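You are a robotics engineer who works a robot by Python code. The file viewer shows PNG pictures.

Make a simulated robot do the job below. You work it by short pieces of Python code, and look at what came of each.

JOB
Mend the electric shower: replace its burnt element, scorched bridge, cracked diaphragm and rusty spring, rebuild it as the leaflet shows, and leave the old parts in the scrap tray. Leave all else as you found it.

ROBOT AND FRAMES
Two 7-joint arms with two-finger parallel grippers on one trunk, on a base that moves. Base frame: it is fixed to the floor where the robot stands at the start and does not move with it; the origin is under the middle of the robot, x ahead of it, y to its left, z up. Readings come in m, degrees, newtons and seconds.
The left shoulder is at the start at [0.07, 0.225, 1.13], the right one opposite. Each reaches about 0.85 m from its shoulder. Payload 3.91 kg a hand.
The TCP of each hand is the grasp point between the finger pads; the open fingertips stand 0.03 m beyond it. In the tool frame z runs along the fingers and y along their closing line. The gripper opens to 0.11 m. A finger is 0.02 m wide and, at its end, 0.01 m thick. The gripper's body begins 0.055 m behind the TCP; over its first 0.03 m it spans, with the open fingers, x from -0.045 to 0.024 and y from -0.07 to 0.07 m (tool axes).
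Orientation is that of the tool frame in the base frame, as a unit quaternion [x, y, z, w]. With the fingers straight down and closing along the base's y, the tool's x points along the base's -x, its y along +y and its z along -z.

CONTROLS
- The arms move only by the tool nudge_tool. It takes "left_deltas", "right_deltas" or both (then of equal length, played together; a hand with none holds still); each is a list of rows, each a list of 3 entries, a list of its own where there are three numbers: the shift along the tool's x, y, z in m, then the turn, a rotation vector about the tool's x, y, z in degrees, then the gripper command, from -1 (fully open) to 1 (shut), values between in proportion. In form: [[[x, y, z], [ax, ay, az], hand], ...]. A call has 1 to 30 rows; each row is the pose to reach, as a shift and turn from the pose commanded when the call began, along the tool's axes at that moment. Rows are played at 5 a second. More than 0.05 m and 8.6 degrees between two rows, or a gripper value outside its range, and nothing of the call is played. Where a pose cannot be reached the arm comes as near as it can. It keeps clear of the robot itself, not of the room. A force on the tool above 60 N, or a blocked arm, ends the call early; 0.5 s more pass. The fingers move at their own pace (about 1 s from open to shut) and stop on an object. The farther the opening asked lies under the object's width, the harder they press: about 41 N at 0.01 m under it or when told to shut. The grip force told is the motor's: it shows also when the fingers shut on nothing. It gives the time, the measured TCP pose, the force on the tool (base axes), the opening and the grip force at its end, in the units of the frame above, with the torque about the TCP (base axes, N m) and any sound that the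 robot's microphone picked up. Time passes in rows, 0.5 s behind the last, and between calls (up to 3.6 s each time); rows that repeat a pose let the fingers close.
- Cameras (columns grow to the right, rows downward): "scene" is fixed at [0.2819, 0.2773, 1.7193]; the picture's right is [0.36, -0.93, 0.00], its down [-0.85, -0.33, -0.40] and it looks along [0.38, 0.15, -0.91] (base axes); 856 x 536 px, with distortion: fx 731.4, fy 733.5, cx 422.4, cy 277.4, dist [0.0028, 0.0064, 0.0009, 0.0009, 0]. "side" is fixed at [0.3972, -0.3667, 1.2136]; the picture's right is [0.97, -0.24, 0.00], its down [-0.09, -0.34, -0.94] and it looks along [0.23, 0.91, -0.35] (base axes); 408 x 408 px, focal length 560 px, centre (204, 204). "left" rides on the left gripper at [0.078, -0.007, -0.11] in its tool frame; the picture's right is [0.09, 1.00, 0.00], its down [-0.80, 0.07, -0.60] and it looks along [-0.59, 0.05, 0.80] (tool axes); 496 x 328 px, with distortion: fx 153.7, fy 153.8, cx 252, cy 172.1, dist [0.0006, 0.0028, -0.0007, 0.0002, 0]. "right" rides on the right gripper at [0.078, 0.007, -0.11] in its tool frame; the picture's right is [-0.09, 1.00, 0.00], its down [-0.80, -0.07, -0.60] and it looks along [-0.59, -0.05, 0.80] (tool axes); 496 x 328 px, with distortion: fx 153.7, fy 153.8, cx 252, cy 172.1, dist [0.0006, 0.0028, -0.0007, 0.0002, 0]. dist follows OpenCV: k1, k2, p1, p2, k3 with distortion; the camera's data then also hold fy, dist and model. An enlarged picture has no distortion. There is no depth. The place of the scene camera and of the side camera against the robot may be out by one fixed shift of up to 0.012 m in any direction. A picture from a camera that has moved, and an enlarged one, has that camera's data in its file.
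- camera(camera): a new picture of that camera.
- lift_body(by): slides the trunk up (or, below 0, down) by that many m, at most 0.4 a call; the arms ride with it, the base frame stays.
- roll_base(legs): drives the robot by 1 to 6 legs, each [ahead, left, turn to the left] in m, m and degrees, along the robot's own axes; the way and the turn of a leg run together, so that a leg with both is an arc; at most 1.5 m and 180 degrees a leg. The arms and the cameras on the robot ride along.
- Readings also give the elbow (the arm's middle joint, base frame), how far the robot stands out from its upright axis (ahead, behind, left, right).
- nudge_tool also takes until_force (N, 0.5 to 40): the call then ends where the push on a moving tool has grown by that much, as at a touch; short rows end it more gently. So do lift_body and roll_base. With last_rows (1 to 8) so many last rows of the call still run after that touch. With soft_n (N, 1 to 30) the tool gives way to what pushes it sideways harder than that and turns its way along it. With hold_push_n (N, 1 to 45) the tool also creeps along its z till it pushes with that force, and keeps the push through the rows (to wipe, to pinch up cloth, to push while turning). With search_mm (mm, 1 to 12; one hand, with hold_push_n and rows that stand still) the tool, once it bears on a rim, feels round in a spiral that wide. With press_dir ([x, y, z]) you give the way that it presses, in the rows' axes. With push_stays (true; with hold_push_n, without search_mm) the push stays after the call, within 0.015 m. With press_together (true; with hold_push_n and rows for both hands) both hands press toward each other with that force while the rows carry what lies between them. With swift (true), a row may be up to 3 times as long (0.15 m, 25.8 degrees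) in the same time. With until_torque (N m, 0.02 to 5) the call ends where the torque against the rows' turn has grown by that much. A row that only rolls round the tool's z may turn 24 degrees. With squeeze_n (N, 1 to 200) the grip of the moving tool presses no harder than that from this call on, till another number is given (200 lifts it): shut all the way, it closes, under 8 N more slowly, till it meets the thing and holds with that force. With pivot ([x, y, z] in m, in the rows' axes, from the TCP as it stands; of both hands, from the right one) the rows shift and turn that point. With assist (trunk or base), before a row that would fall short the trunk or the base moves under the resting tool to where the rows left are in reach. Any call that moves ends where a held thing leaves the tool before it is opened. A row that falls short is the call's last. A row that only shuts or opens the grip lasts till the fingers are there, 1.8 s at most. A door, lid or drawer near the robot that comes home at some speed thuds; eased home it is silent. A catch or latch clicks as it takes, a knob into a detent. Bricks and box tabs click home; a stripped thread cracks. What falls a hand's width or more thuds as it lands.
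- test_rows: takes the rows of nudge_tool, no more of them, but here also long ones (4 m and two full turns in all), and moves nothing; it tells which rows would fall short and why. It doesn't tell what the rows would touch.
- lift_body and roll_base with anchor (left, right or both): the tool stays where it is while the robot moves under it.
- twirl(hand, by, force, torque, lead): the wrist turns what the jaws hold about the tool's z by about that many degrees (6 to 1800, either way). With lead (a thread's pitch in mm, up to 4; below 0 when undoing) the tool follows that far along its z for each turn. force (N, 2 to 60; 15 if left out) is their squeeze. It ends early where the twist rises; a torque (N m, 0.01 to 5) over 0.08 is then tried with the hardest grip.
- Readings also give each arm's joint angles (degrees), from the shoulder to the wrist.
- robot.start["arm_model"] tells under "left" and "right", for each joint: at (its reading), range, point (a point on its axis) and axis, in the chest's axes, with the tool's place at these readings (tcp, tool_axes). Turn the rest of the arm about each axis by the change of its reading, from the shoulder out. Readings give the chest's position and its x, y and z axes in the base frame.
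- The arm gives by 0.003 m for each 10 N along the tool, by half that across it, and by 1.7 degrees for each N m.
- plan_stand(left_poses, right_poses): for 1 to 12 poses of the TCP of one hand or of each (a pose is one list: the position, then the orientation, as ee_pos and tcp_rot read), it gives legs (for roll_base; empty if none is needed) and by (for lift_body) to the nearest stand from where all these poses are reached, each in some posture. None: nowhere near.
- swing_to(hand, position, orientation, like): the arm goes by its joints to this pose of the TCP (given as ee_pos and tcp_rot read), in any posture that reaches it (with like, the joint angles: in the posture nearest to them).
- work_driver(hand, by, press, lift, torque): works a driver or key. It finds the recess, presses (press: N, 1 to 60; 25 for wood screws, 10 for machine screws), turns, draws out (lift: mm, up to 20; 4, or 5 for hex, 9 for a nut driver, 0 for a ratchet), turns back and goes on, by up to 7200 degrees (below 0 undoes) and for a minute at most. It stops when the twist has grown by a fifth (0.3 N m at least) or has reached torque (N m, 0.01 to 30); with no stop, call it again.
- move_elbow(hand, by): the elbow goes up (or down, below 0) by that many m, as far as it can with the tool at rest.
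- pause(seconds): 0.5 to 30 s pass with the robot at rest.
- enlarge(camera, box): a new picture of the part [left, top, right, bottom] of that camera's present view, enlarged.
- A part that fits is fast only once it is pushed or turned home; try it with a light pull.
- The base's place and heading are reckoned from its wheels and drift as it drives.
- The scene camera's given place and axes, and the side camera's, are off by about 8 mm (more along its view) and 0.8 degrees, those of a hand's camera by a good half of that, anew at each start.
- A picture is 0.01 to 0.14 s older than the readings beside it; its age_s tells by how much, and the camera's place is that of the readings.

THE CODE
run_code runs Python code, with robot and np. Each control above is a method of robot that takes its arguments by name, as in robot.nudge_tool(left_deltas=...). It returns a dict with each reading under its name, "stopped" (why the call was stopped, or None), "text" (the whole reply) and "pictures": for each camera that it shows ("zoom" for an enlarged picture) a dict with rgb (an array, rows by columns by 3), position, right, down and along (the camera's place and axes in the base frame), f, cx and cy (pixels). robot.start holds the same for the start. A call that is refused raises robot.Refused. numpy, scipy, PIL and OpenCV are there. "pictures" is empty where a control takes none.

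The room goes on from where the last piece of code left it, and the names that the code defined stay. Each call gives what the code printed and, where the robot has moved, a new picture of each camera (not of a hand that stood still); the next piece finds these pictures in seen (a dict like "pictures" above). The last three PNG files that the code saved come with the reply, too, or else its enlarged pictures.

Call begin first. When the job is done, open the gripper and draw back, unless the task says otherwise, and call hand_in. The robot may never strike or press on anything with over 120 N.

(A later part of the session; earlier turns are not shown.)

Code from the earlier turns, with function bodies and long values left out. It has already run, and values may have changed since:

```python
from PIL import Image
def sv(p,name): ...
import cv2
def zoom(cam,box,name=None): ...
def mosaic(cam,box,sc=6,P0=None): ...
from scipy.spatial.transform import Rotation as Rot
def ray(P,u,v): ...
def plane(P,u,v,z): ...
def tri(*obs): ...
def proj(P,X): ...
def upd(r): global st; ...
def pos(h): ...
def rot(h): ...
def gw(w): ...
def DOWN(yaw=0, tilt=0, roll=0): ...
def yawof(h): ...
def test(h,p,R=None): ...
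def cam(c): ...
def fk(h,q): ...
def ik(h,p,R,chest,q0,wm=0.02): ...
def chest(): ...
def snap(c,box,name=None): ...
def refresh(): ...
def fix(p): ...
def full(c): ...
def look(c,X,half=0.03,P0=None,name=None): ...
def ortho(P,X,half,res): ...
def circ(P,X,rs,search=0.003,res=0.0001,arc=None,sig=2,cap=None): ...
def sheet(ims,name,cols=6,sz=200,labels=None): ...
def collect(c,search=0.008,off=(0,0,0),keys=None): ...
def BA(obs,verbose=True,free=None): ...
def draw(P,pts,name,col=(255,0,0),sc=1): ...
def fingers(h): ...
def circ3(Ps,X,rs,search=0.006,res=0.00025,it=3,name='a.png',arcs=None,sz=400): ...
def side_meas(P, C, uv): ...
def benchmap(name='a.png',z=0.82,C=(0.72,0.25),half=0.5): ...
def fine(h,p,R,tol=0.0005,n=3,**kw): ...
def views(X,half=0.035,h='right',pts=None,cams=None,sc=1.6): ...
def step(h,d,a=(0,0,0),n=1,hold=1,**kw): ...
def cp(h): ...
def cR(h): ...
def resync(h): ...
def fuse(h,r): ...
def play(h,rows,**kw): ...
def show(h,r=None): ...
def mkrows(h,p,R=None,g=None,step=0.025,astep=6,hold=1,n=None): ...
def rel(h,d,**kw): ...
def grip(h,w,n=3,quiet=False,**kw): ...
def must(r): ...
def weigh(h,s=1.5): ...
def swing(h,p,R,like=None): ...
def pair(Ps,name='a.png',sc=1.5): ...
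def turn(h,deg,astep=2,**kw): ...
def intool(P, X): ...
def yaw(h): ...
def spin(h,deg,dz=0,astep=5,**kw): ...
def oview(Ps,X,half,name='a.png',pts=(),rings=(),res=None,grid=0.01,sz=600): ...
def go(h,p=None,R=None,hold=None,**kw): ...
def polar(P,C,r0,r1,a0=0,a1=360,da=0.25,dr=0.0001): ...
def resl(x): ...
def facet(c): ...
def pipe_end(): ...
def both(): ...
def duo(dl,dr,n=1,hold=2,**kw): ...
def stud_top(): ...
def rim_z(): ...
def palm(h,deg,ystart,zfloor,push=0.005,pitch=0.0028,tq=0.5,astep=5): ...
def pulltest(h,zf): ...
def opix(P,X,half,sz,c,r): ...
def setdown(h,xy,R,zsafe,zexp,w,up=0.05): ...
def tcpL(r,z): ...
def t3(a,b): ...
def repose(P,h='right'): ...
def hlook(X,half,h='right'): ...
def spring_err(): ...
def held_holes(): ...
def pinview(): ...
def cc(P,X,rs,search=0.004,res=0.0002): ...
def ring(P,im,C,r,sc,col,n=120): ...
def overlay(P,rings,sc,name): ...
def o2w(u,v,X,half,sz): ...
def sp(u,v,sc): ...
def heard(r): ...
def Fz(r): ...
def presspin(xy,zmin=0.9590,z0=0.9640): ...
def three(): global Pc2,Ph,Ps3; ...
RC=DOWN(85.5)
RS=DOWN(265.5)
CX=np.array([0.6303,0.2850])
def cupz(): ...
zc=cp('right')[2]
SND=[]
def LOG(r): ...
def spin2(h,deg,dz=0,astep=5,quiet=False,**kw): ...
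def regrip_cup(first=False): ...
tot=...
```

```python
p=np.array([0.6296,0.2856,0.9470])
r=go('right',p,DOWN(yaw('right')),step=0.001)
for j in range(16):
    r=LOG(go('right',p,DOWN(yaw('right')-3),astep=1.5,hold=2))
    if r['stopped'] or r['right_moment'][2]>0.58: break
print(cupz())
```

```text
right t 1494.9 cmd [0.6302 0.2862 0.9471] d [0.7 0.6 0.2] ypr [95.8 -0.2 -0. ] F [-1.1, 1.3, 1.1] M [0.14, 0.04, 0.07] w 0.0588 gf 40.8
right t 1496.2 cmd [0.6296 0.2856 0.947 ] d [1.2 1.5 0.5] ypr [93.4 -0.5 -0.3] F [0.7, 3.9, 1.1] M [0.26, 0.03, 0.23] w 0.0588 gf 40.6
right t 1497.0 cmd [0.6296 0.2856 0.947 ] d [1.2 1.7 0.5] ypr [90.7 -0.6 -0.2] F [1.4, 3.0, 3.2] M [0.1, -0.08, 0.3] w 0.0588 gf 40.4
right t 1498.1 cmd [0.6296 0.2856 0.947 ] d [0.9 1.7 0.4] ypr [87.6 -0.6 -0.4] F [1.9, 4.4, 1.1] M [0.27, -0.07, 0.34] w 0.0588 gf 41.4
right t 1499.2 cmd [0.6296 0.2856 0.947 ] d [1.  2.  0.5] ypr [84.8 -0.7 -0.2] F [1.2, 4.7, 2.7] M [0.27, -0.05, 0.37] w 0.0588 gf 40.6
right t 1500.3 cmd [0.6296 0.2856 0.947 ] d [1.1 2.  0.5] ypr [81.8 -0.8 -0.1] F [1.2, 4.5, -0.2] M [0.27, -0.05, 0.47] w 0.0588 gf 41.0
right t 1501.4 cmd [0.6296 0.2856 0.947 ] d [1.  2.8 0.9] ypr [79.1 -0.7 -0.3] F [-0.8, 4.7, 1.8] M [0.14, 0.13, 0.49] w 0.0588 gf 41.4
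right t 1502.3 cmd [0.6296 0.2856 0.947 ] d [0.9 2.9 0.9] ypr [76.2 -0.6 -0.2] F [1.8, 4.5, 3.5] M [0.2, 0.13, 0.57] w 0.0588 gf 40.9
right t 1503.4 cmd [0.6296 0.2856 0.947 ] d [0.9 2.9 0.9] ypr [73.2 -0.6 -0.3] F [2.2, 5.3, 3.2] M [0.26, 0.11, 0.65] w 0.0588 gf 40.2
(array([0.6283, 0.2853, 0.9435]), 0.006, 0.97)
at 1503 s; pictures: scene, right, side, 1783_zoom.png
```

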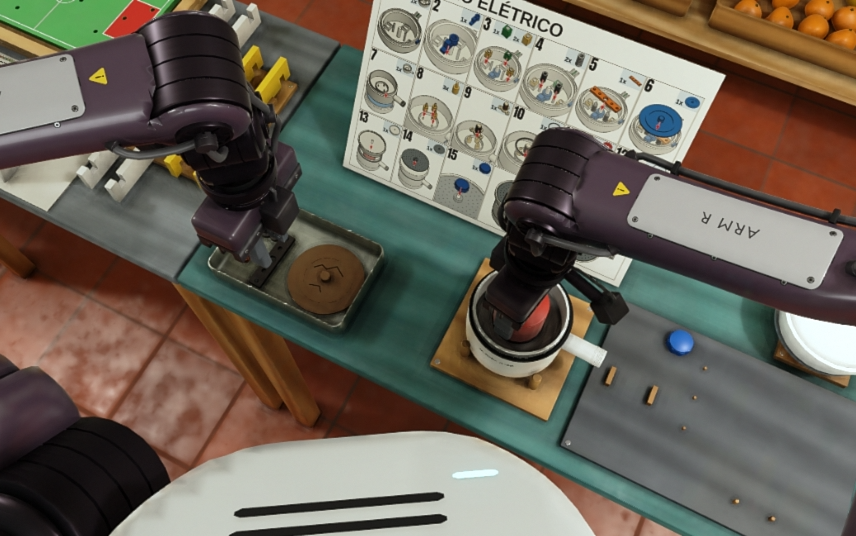

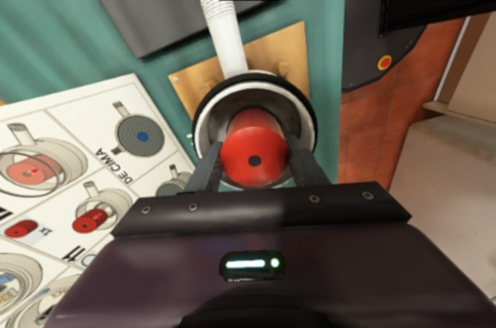

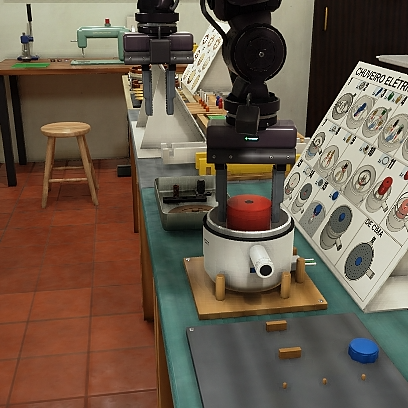

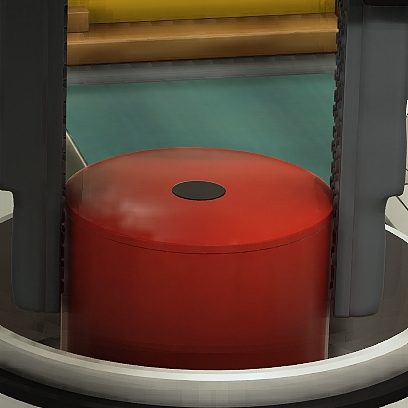

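```python
r=LOG(grip('right',0.072))
r=LOG(go('right',[0.6298,0.2856,1.0],None,step=0.006))
r=LOG(go('right',[0.66,0.12,1.02],RC,step=0.02,w=0.028))
r=LOG(go('right',[0.7856,-0.0772,0.97],RC,step=0.02))
print(cupz())
Pc=look('scene',np.array([0.63,0.285,0.91]),0.075); Pus=look('side',np.array([0.63,0.285,0.895]),0.085)
for P in (Pc,Pus):
    print('lip',cc(P,[0.630,0.285,0.923],[0.0525,0.053,0.0535]),'cup',cc(P,[0.630,0.285,0.942],[0.006],res=0.0001))
overlay(Pus,[],2.5,'b.png');overlay(Pc,[],1.3,'c.png')
Xs=np.array([0.7856,-0.0772,0.890])
Pu=hlook(Xs,0.075); overlay(Pu,[],2,'a.png')
```

```text
right t 1505.5 cmd [0.6299 0.2864 0.9474] d [0.5 1.5 0.8] ypr [73.4 -0.3 -0.1] F [0.1, -0.6, -0.5] M [0.0, 0.0, 0.02] w 0.072 gf 0.0
right t 1507.9 cmd [0.6298 0.2853 0.9998] d [-0.1 -0.9 -0.7] ypr [71.9  0.  -0.4] F [0.1, 0.0, 0.4] M [0.03, -0.02, 0.03] w 0.072 gf 0.1
right t 1510.4 cmd [0.6595 0.1197 1.0202] d [-1.1 -0.6  0.3] ypr [85.2  0.2 -0.3] F [-0.4, 0.0, -0.1] M [0.0, 0.01, -0.01] w 0.0284 gf 0.0
right t 1514.4 cmd [ 0.7848 -0.0768  0.9696] d [-1.5  0.9 -0.7] ypr [85.2  0.1 -0.1] F [0.0, 0.3, -0.5] M [-0.01, 0.01, -0.01] w 0.0284 gf 0.0
(array([0.6283, 0.2849, 0.9435]), 0.006, 0.99)
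lip (array([0.6298, 0.2884, 0.923 ]), 0.053, 1.27) cup (array([0.6301, 0.2882, 0.942 ]), 0.006, 0.99)
lip (array([0.629 , 0.2876, 0.923 ]), 0.053, 1.0) cup (array([0.6296, 0.2889, 0.942 ]), 0.006, 0.79)
at 1514 s; pictures: scene, right, side, b.png, c.png, a.png
```

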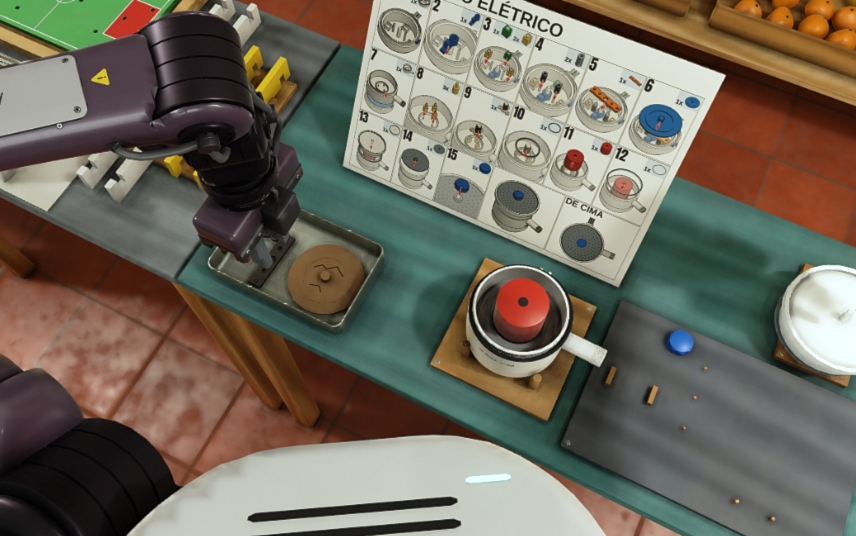

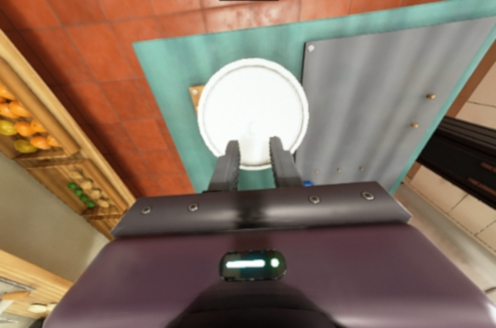

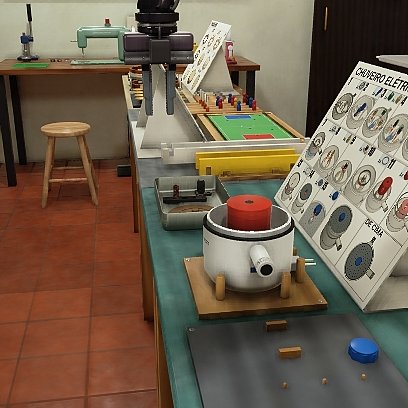

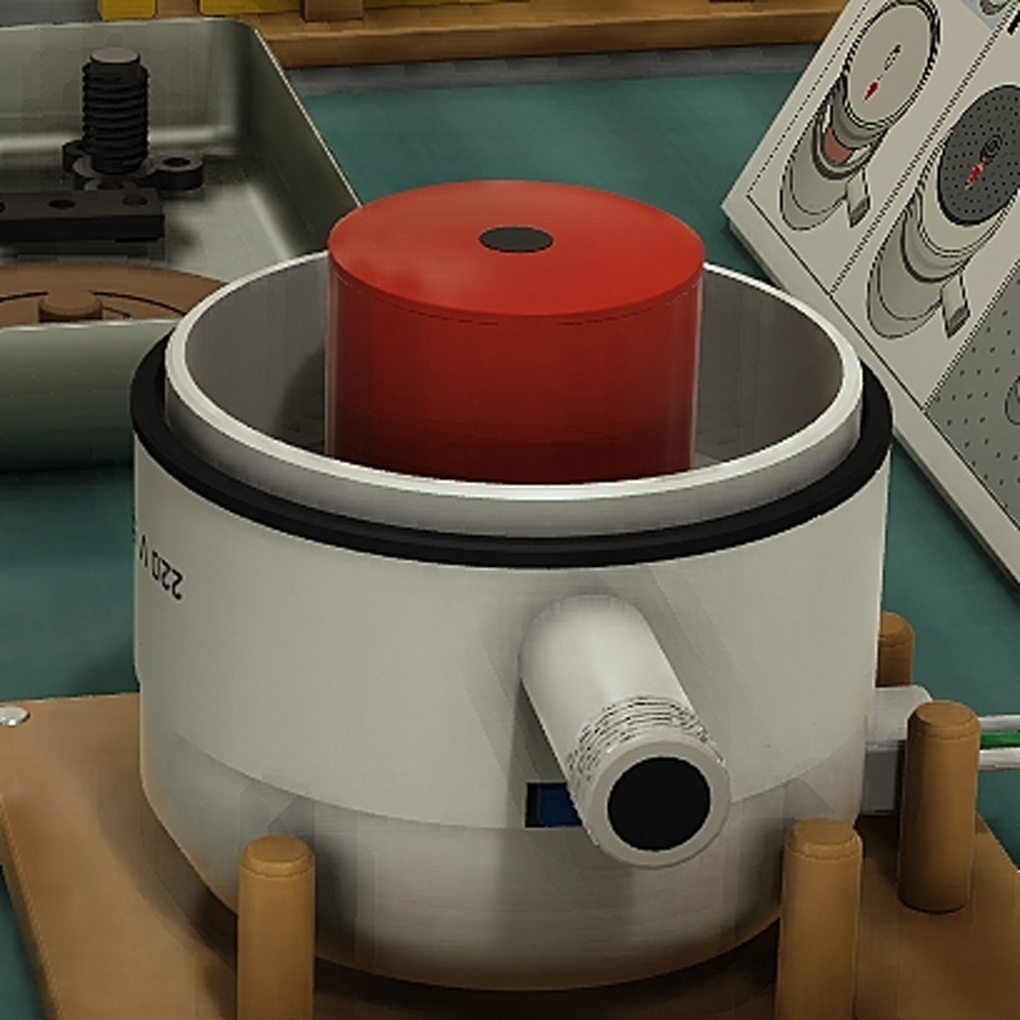

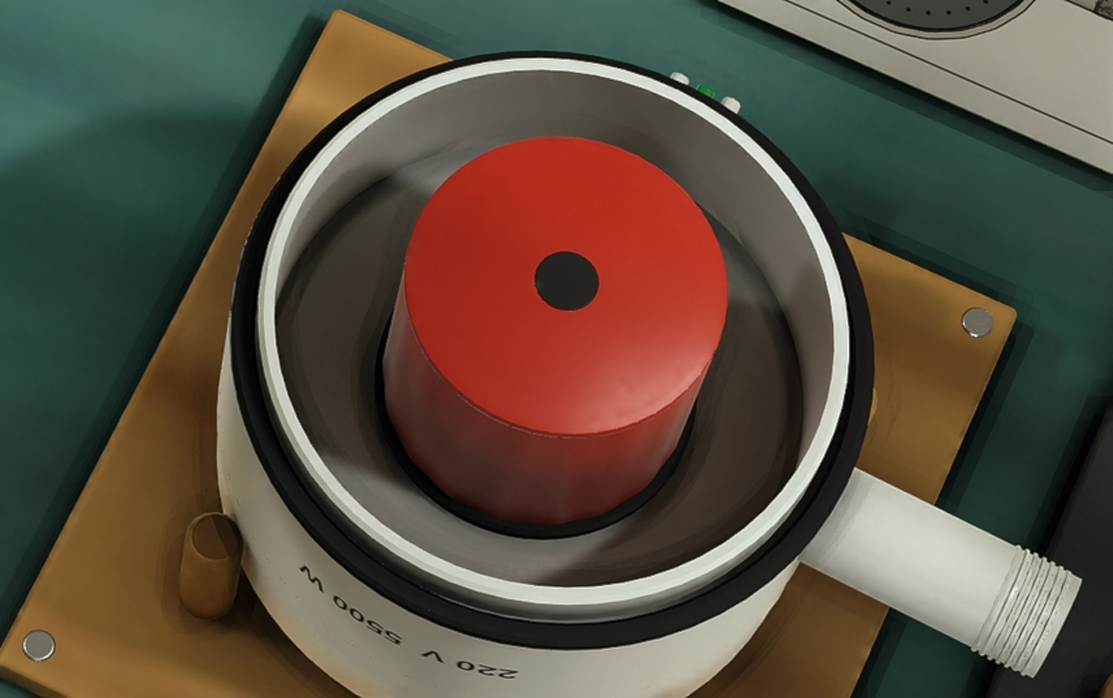

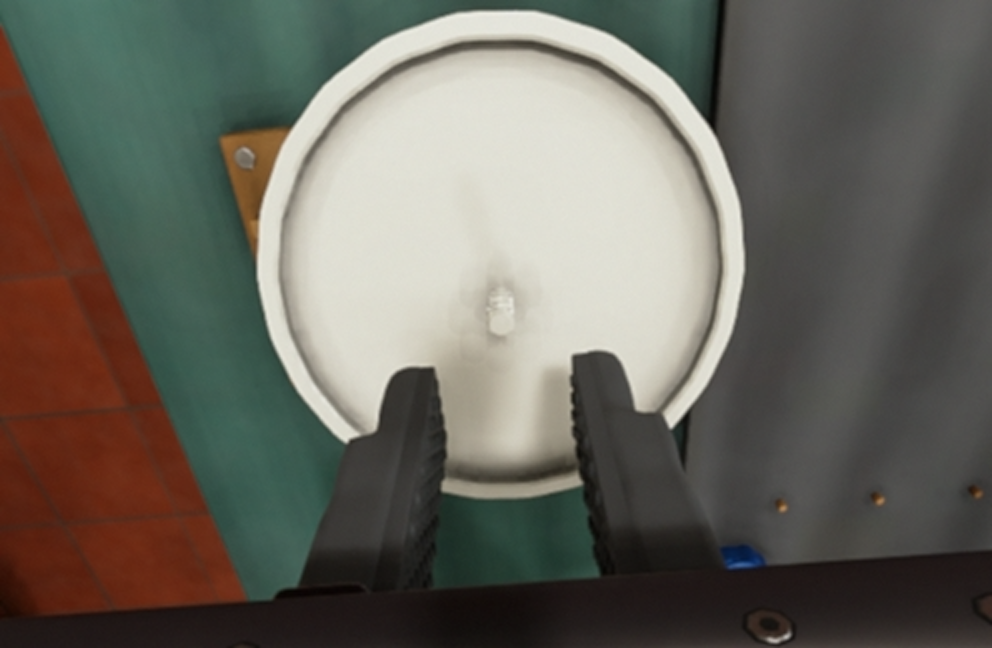

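```python
r=LOG(go('right',[0.7856,-0.0772,0.935],RC,step=0.008))
Xs=np.array([0.7856,-0.0772,0.885])
Pu=hlook(Xs,0.075); Pu2=hlook(Xs,0.025); Pc=look('scene',Xs,0.075)
for z in (0.880,0.881,0.882):
    print(z,cc(Pu,[0.7856,-0.0772,z],np.arange(0.060,0.067,0.0005)),cc(Pc,[0.7856,-0.0772,z],np.arange(0.060,0.067,0.0005)))
im=cv2.resize(Pu2['rgb'].copy(),None,fx=2,fy=2,interpolation=cv2.INTER_CUBIC)
for z in np.arange(0.874,0.896,0.002):
    u,v=proj(Pu2,np.array([0.7856,-0.0772,z])); cv2.circle(im,(int((u+.5)*2),int((v+.5)*2)),2,(255,0,0),-1)
Image.fromarray(im).save('a.png'); overlay(Pc,[],1.3,'c.png')
```

```text
right t 1516.0 cmd [ 0.7854 -0.0771  0.9345] d [-0.7  0.3 -1.7] ypr [85.2  0.1 -0.1] F [0.3, 0.3, 0.3] M [0.0, -0.02, 0.01] w 0.0284 gf 0.1
0.88 (array([ 0.7846, -0.0794,  0.88  ]), 0.065, 0.81) (array([ 0.7842, -0.0792,  0.88  ]), 0.065, 0.57)
0.881 (array([ 0.7844, -0.0798,  0.881 ]), 0.0645, 0.82) (array([ 0.7836, -0.0782,  0.881 ]), 0.0645, 0.56)
0.882 (array([ 0.7844, -0.0804,  0.882 ]), 0.064, 0.83) (array([ 0.783, -0.078,  0.882]), 0.0645, 0.57)
at 1516 s; pictures: scene, right, side, a.png, c.png
```

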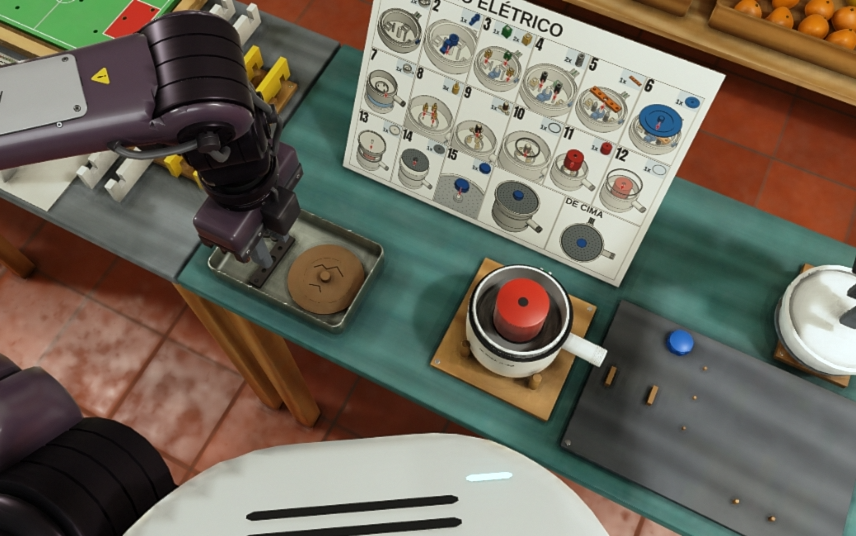

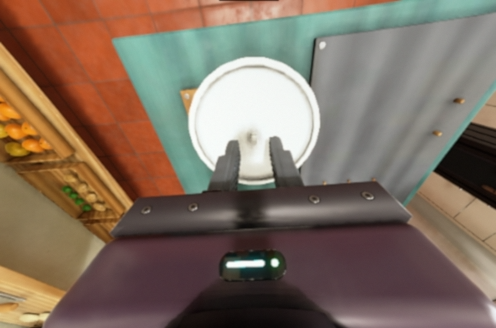

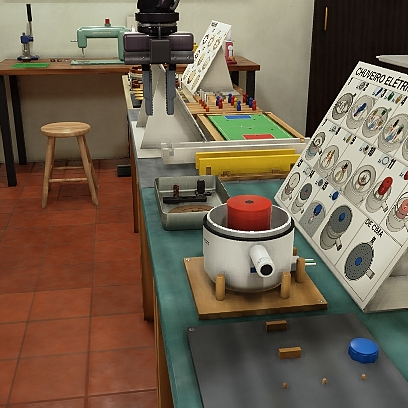

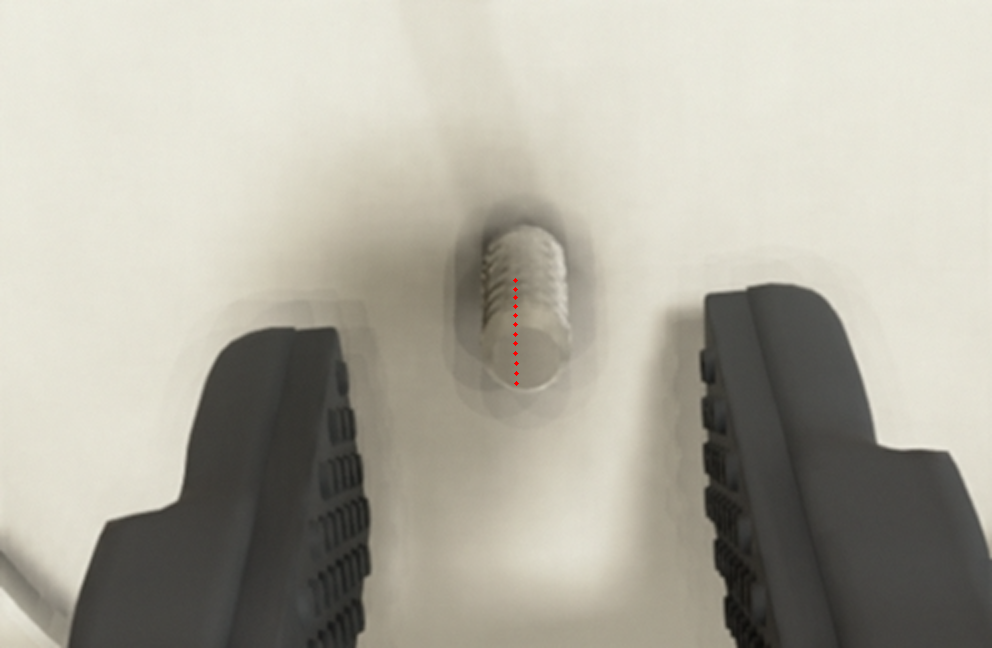

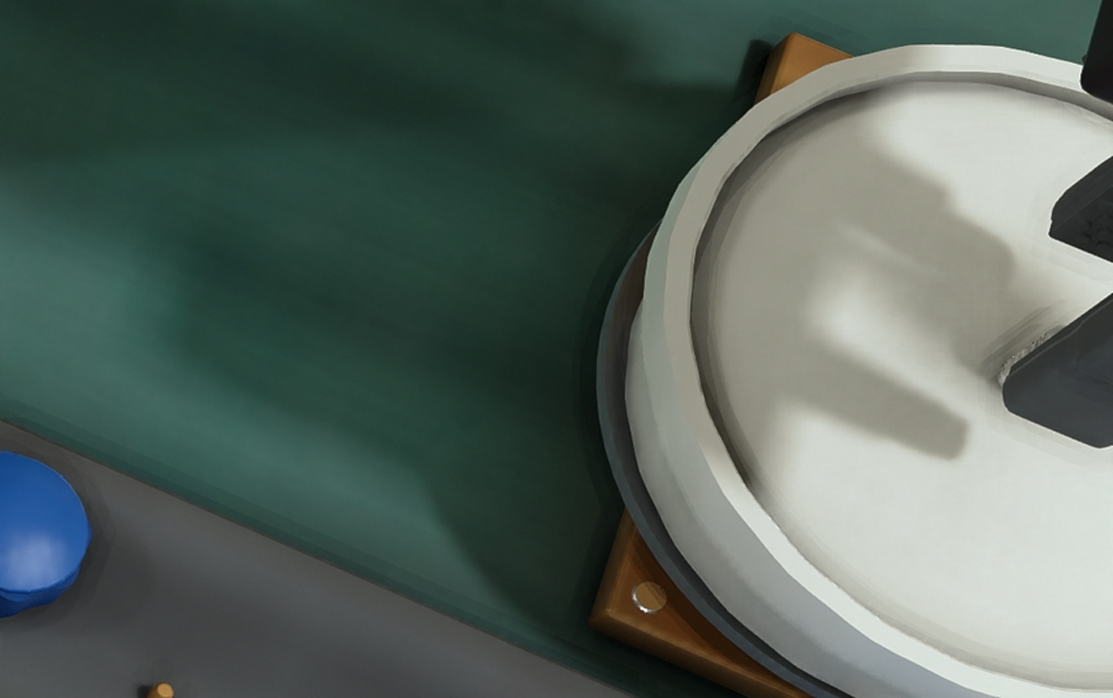

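```python
r=LOG(go('right',[0.7852,-0.0788,0.9075],RC,step=0.003,until_force=4))
r=LOG(grip('right',0.014,squeeze_n=30))
r=LOG(grip('right',0.0,squeeze_n=200))
r=LOG(go('right',[0.7852,-0.0788,0.925],RC,step=0.002))
print(weigh('right',1))
Pc=look('scene',Xs,0.09);overlay(Pc,[],1.3,'c.png')
r=LOG(go('right',[0.7852,-0.0788,0.96],RC,step=0.006))
Pc=look('scene',Xs,0.09);overlay(Pc,[],1.3,'b.png')
```

```text
right t 1518.3 cmd [ 0.785  -0.0789  0.9073] d [-0.6 -0.5 -0.6] ypr [85.2  0.1 -0.1] F [-0.2, 0.0, -0.3] M [0.05, -0.02, 0.02] w 0.0284 gf 0.0
right t 1519.9 cmd [ 0.7847 -0.0791  0.9073] d [-1.2 -0.7 -0. ] ypr [85.4 -0.1 -0.1] F [0.2, 0.0, 0.2] M [0.02, -0.01, 0.01] w 0.0146 gf 0.0
right t 1520.9 cmd [ 0.7847 -0.0793  0.9073] d [-0.2 -0.6 -0. ] ypr [85.4 -0.1 -0.1] F [0.0, -0.1, 0.0] M [0.02, -0.01, 0.02] w 0.0063 gf 41.1
right t 1523.0 cmd [ 0.7853 -0.0788  0.925 ] d [ 0.3 -0.2 -0.1] ypr [85.4  0.   0. ] F [0.5, 0.0, -0.5] M [-0.01, -0.02, -0.03] w 0.0063 gf 40.7
right t 1524.0 cmd [ 0.7853 -0.0788  0.925 ] d [ 0.2 -0.4 -0.3] ypr [85.4  0.   0. ] F [0.5, 0.4, -0.4] M [-0.01, -0.04, 0.01] w 0.0063 gf 40.8
[ 0.5  0.4 -0.4]
right t 1525.8 cmd [ 0.7856 -0.0789  0.96  ] d [ 1.4 -0.2  0.1] ypr [85.4  0.   0. ] F [0.8, 0.5, -1.0] M [-0.02, 0.01, 0.05] w 0.0063 gf 40.9
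at 1526 s; pictures: scene, right, side, c.png, b.png
```

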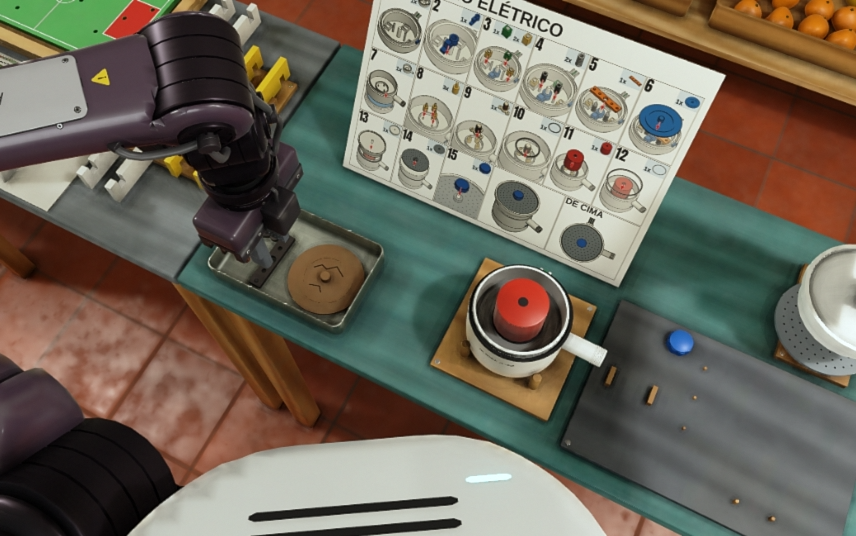

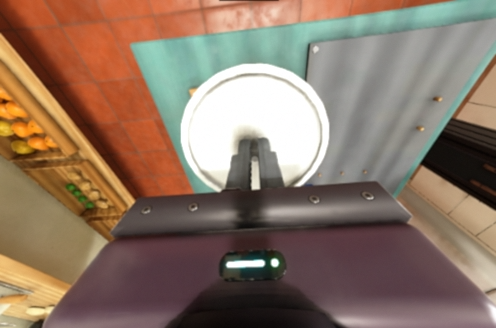

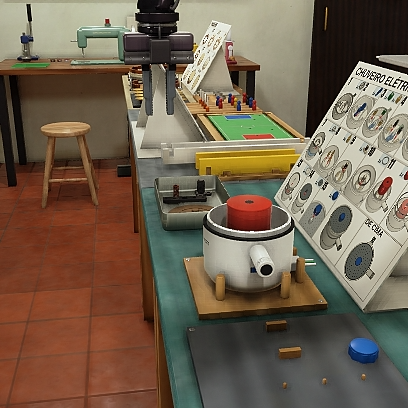

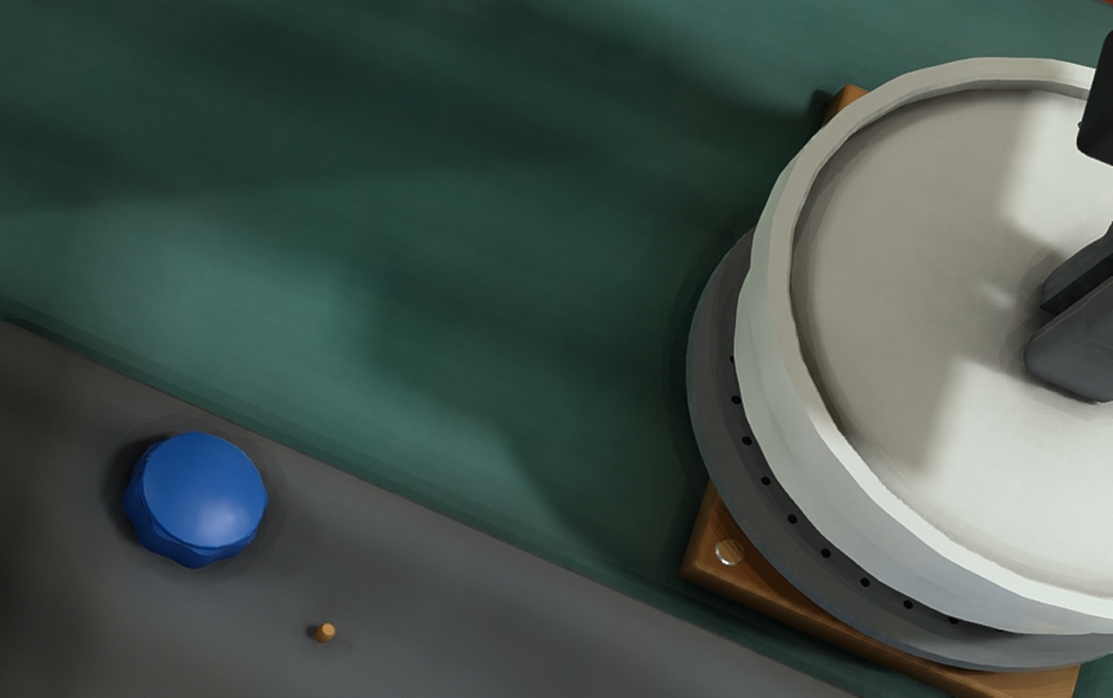

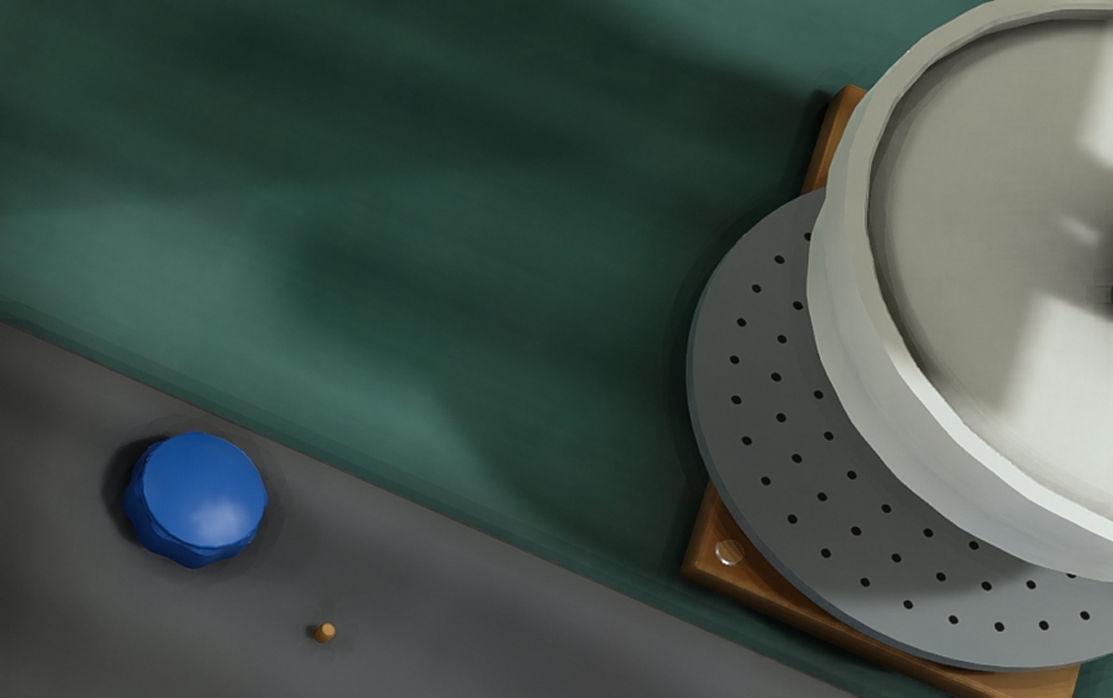

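```python
CX=np.array([0.6300,0.2882])
r=LOG(go('right',[0.7852,-0.0788,1.035],RC,step=0.012))
r=LOG(go('right',[0.64,0.06,1.035],RC,step=0.015))
r=LOG(go('right',[*CX,1.035],RC,step=0.015))
r=LOG(go('right',[*CX,1.003],RC,step=0.004,until_force=3))
zt=cp('right')[2]
Pc=look('scene',np.array([0.63,0.288,0.94]),0.085); Pus=look('side',np.array([0.63,0.288,0.935]),0.085); Pu=hlook(np.array([0.63,0.288,zt-0.026]),0.08)
for z in (zt-0.027,zt-0.026,zt-0.025):
    print(round(z,4),[cc(P,[0.630,0.288,z],np.arange(0.0635,0.066,0.0005)) for P in (Pu,Pus,Pc)])
rg=[([0.6298,0.2882,zt-0.066],0.060,(255,0,0)),([0.6298,0.2882,0.913],0.060,(0,255,0))]
overlay(Pus,rg,3,'b.png');overlay(Pc,rg,1.6,'c.png')
```

```text
right t 1527.8 cmd [ 0.7852 -0.0787  1.035 ] d [0.1 0.4 0.2] ypr [85.4  0.   0. ] F [0.1, -0.8, -0.7] M [-0.01, -0.02, 0.02] w 0.0063 gf 40.9
right t 1531.3 cmd [0.6395 0.0593 1.0353] d [-0.9 -1.3  0.6] ypr [85.4  0.   0. ] F [-0.3, 0.4, -0.7] M [0.03, 0.03, 0.01] w 0.0063 gf 40.9
right t 1535.9 cmd [0.6301 0.2876 1.0351] d [ 0.3 -1.1  0.1] ypr [85.4  0.   0. ] F [0.4, -0.2, 0.7] M [0.02, 0.0, -0.02] w 0.0063 gf 41.1
right t 1538.1 cmd [0.6299 0.2883 1.0032] d [-0.5  0.1  0.8] ypr [85.4  0.   0. ] F [0.4, 0.0, -0.8] M [0.01, 0.05, 0.02] w 0.0063 gf 40.9
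0.9762 [(array([0.6292, 0.2888, 0.9762]), 0.064, 0.71), (array([0.6284, 0.2876, 0.9762]), 0.065, 0.43), (array([0.6286, 0.2892, 0.9762]), 0.0645, 0.75)]
0.9772 [(array([0.629 , 0.2882, 0.9772]), 0.0635, 0.71), (array([0.6272, 0.285 , 0.9772]), 0.0645, 0.44), (array([0.6282, 0.2892, 0.9772]), 0.0645, 0.74)]
0.9782 [(array([0.629 , 0.2882, 0.9782]), 0.0635, 0.66), (array([0.626 , 0.2856, 0.9782]), 0.064, 0.36), (array([0.6278, 0.2892, 0.9782]), 0.0645, 0.73)]
at 1538 s; pictures: scene, right, side, b.png, c.png
```

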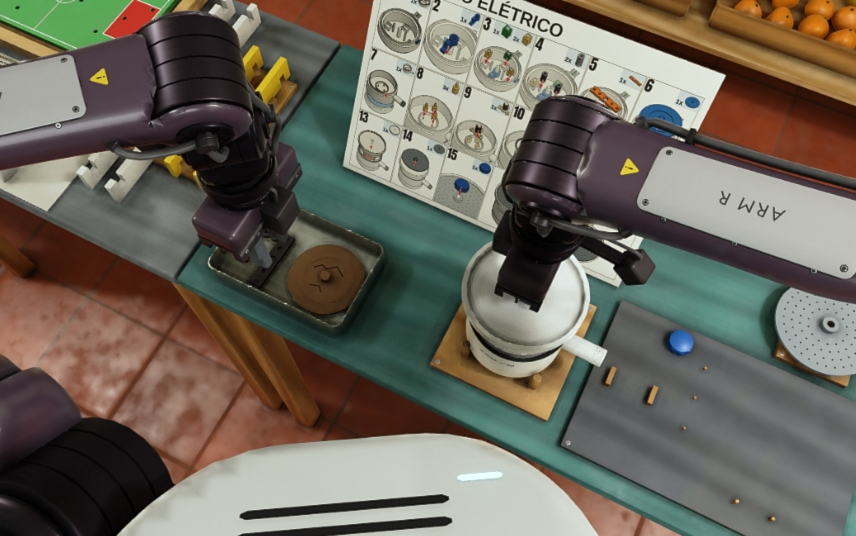

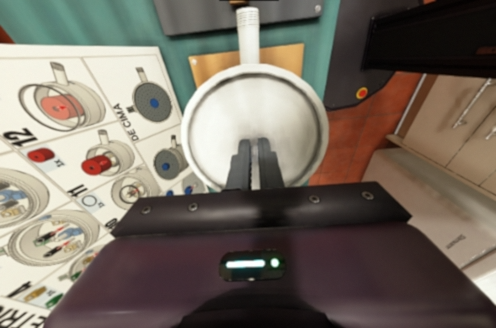

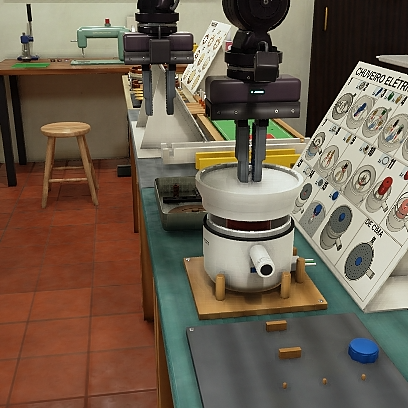

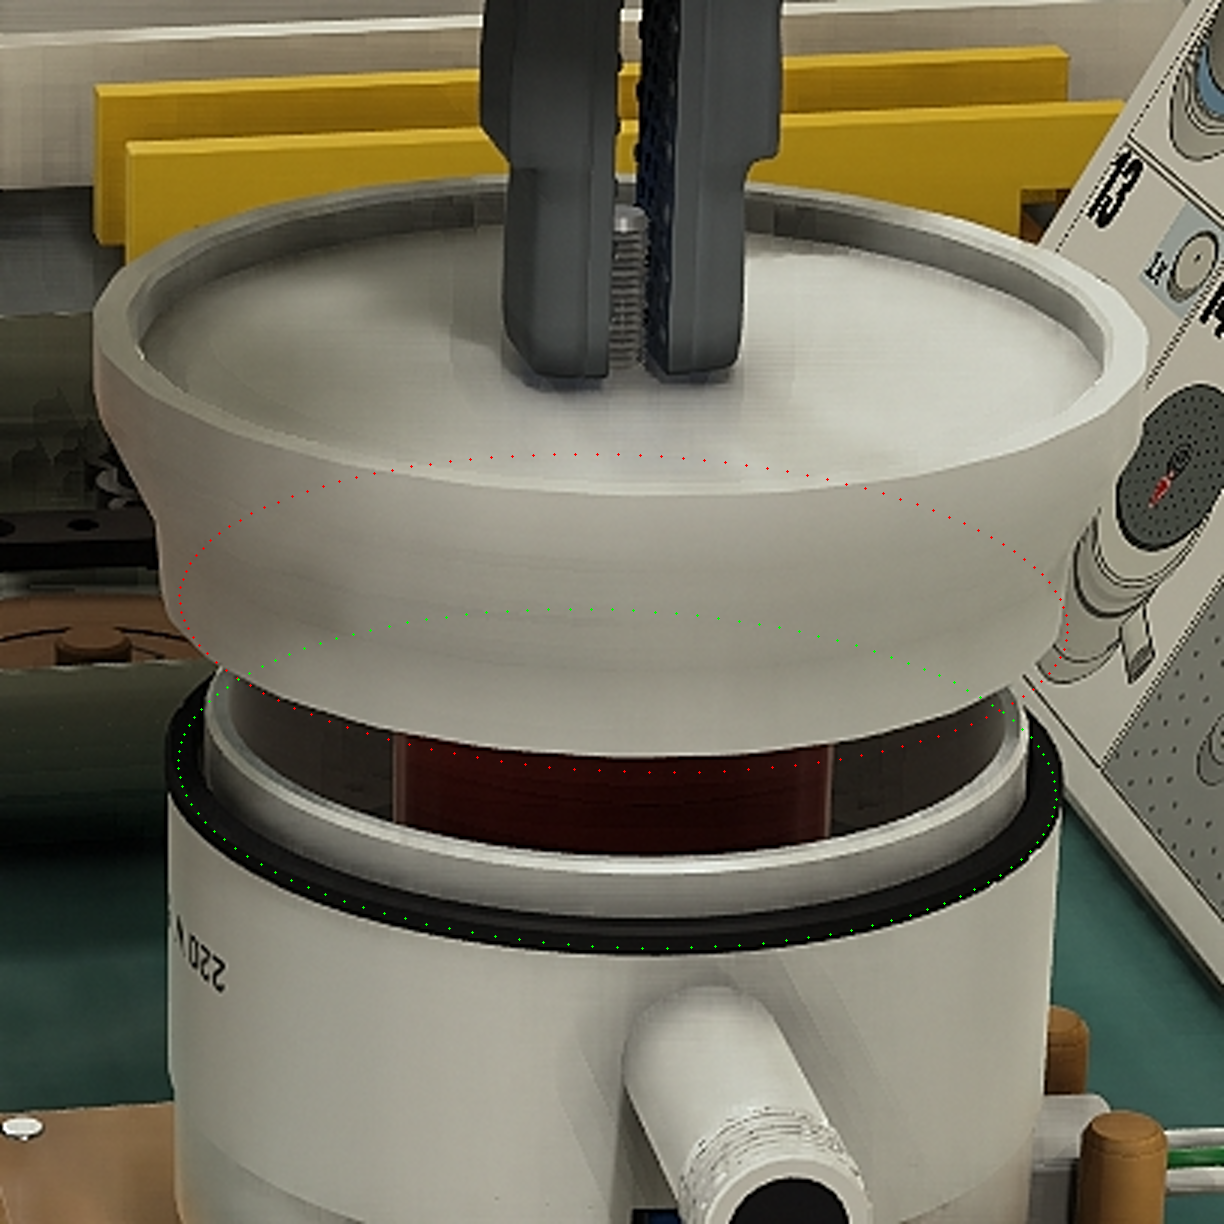

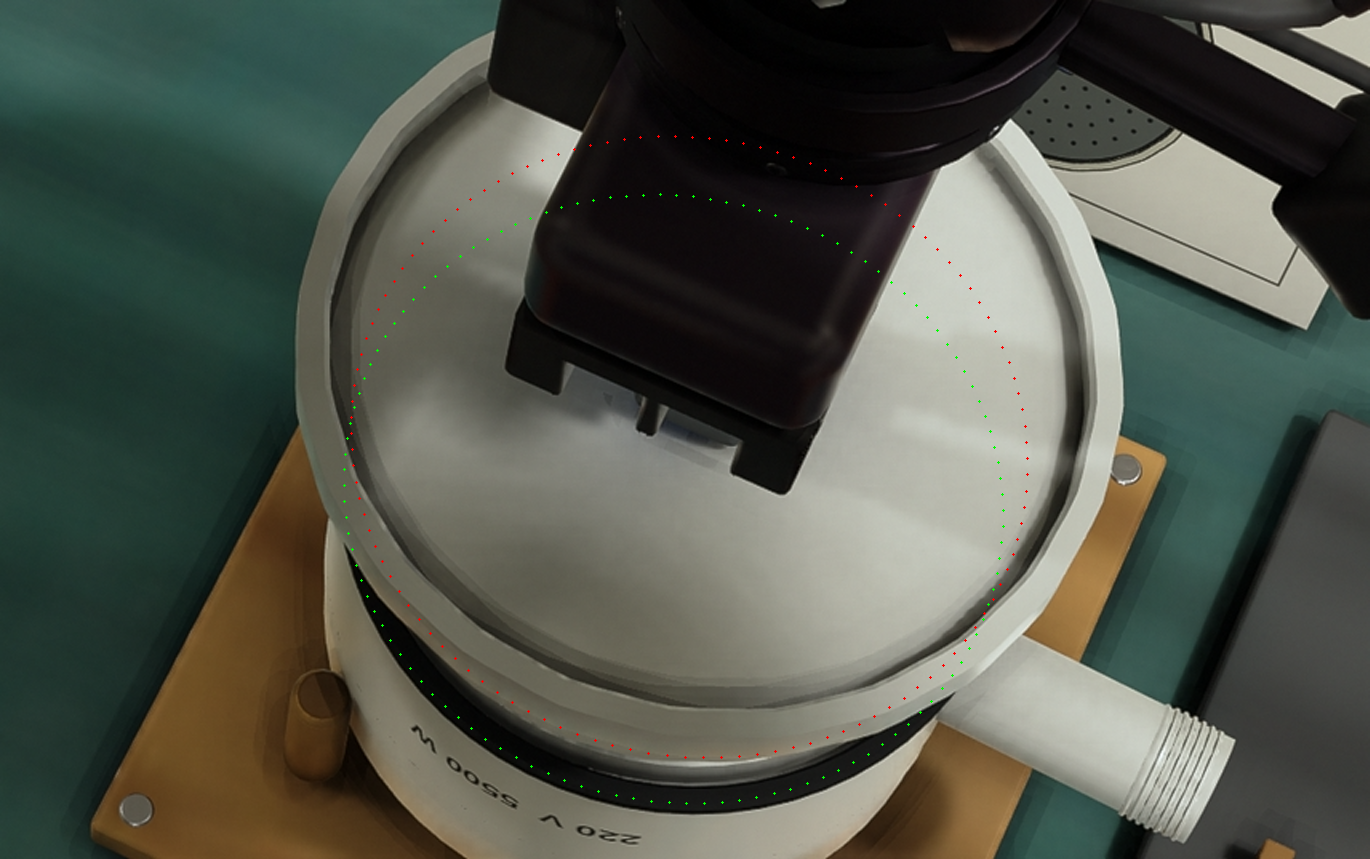

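```python
r=LOG(go('right',[0.6311,0.2877,0.993],RC,step=0.002,until_force=3))
if not r['stopped']:
    r=LOG(go('right',[0.6311,0.2877,0.9825],RC,step=0.0006,until_force=3))
print(weigh('right',1))
Pus=look('side',np.array([0.63,0.288,0.935]),0.085)
overlay(Pus,[],3,'b.png')
```

```text
right t 1539.7 cmd [0.6307 0.2879 0.9929] d [-1.4  0.6 -0.3] ypr [85.7  0.1  0.1] F [0.3, -0.6, -1.3] M [0.04, -0.02, 0.02] w 0.0063 gf 40.8
right t 1542.9 cmd [0.6309 0.2878 0.9879] d [0.6 0.  0. ] ypr [85.7  0.2  0.2] F [0.2, -0.7, -0.3] M [-0.04, 0.01, -0.03] w 0.0063 gf 41.3
   > stopped in row 13 (right hand): the force on the tool changed by as much as was asked; the commanded pose now lies on the row's line, as far along as the tool got
right t 1543.9 cmd [0.6309 0.2878 0.9879] d [0.6 0.1 0. ] ypr [85.7  0.2  0.2] F [-1.0, -1.6, -0.9] M [-0.09, 0.04, -0.04] w 0.0063 gf 40.9
[-1.  -1.6 -0.9]
at 1544 s; pictures: scene, right, side, b.png
```

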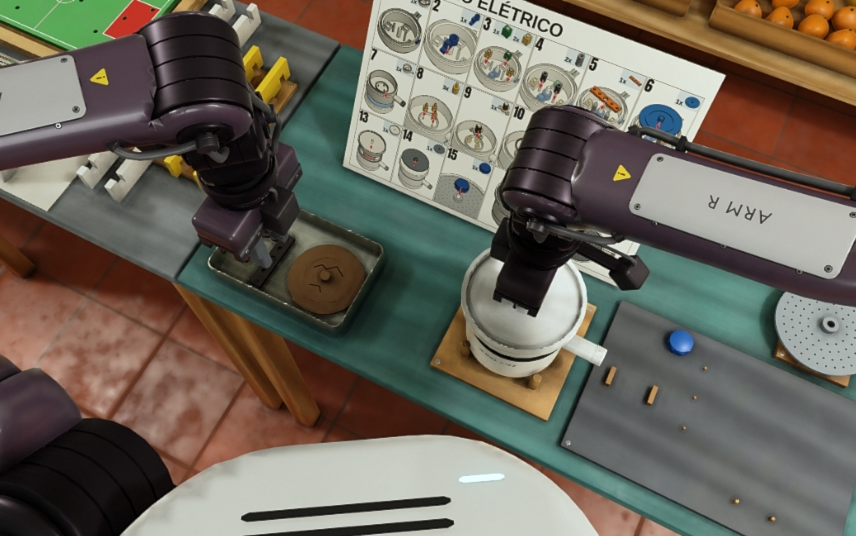

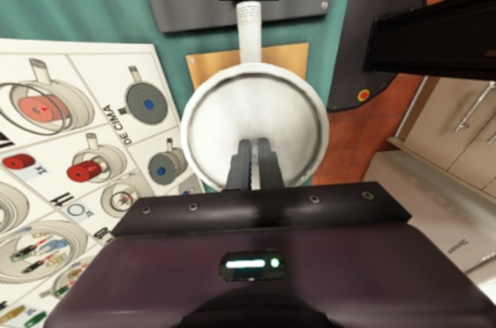

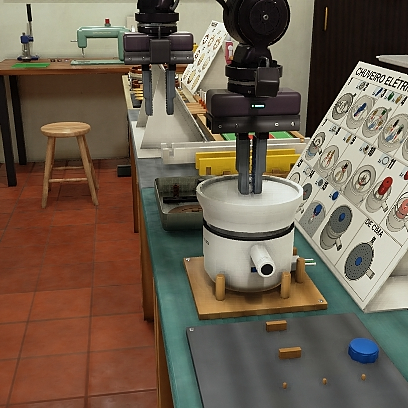

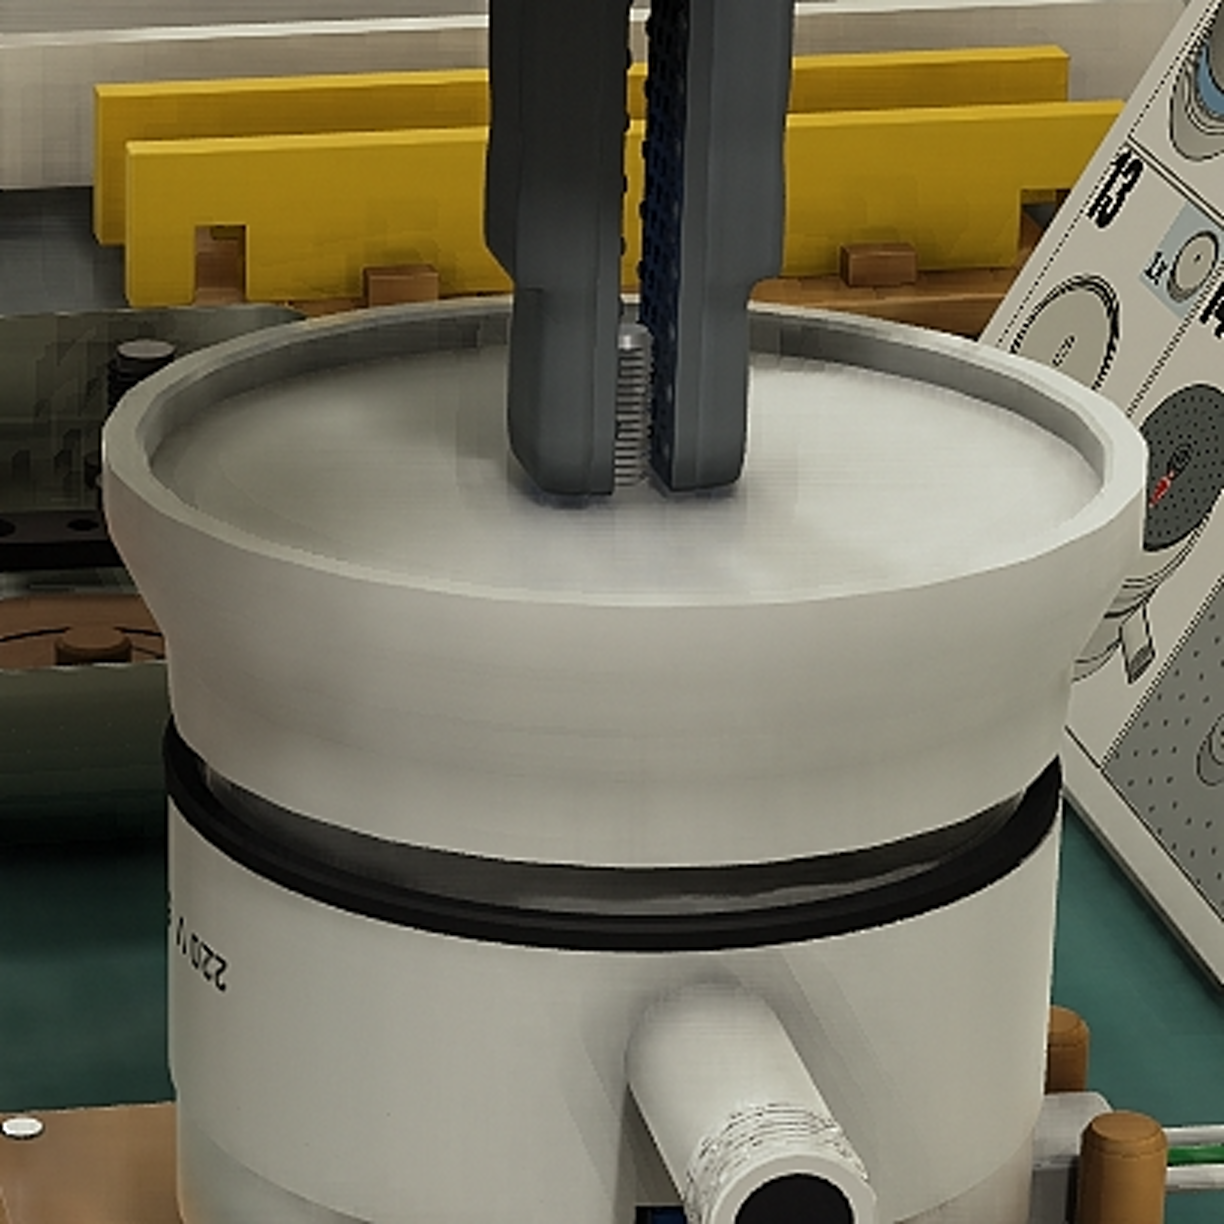

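```python
r=LOG(go('right',[0.6306,0.2871,0.9879],RC,step=0.0005))
r=LOG(go('right',[0.6306,0.2871,0.9835],RC,step=0.0005,until_force=4))
print(weigh('right',1))
Pus=look('side',np.array([0.63,0.288,0.935]),0.085)
overlay(Pus,[],3,'b.png')
```

```text
right t 1544.5 cmd [0.6308 0.2872 0.9879] d [0.4 0.3 0.1] ypr [85.7  0.1  0.1] F [0.5, -0.7, -0.8] M [0.0, -0.05, 0.02] w 0.0063 gf 40.6
right t 1546.4 cmd [0.6307 0.2872 0.9863] d [ 0.4 -1.5  0. ] ypr [85.8 -0.5  0. ] F [0.4, 0.9, 0.1] M [0.06, -0.01, -0.04] w 0.0063 gf 40.7
   > stopped in row 7 (right hand): the force on the tool changed by as much as was asked; the commanded pose now lies on the row's line, as far along as the tool got
right t 1547.4 cmd [0.6307 0.2872 0.9863] d [ 0.3 -1.5  0. ] ypr [85.8 -0.5  0. ] F [0.9, 1.1, -0.3] M [0.09, -0.03, -0.01] w 0.0063 gf 41.3
[ 0.9  1.1 -0.3]
at 1547 s; pictures: scene, side, b.png
```

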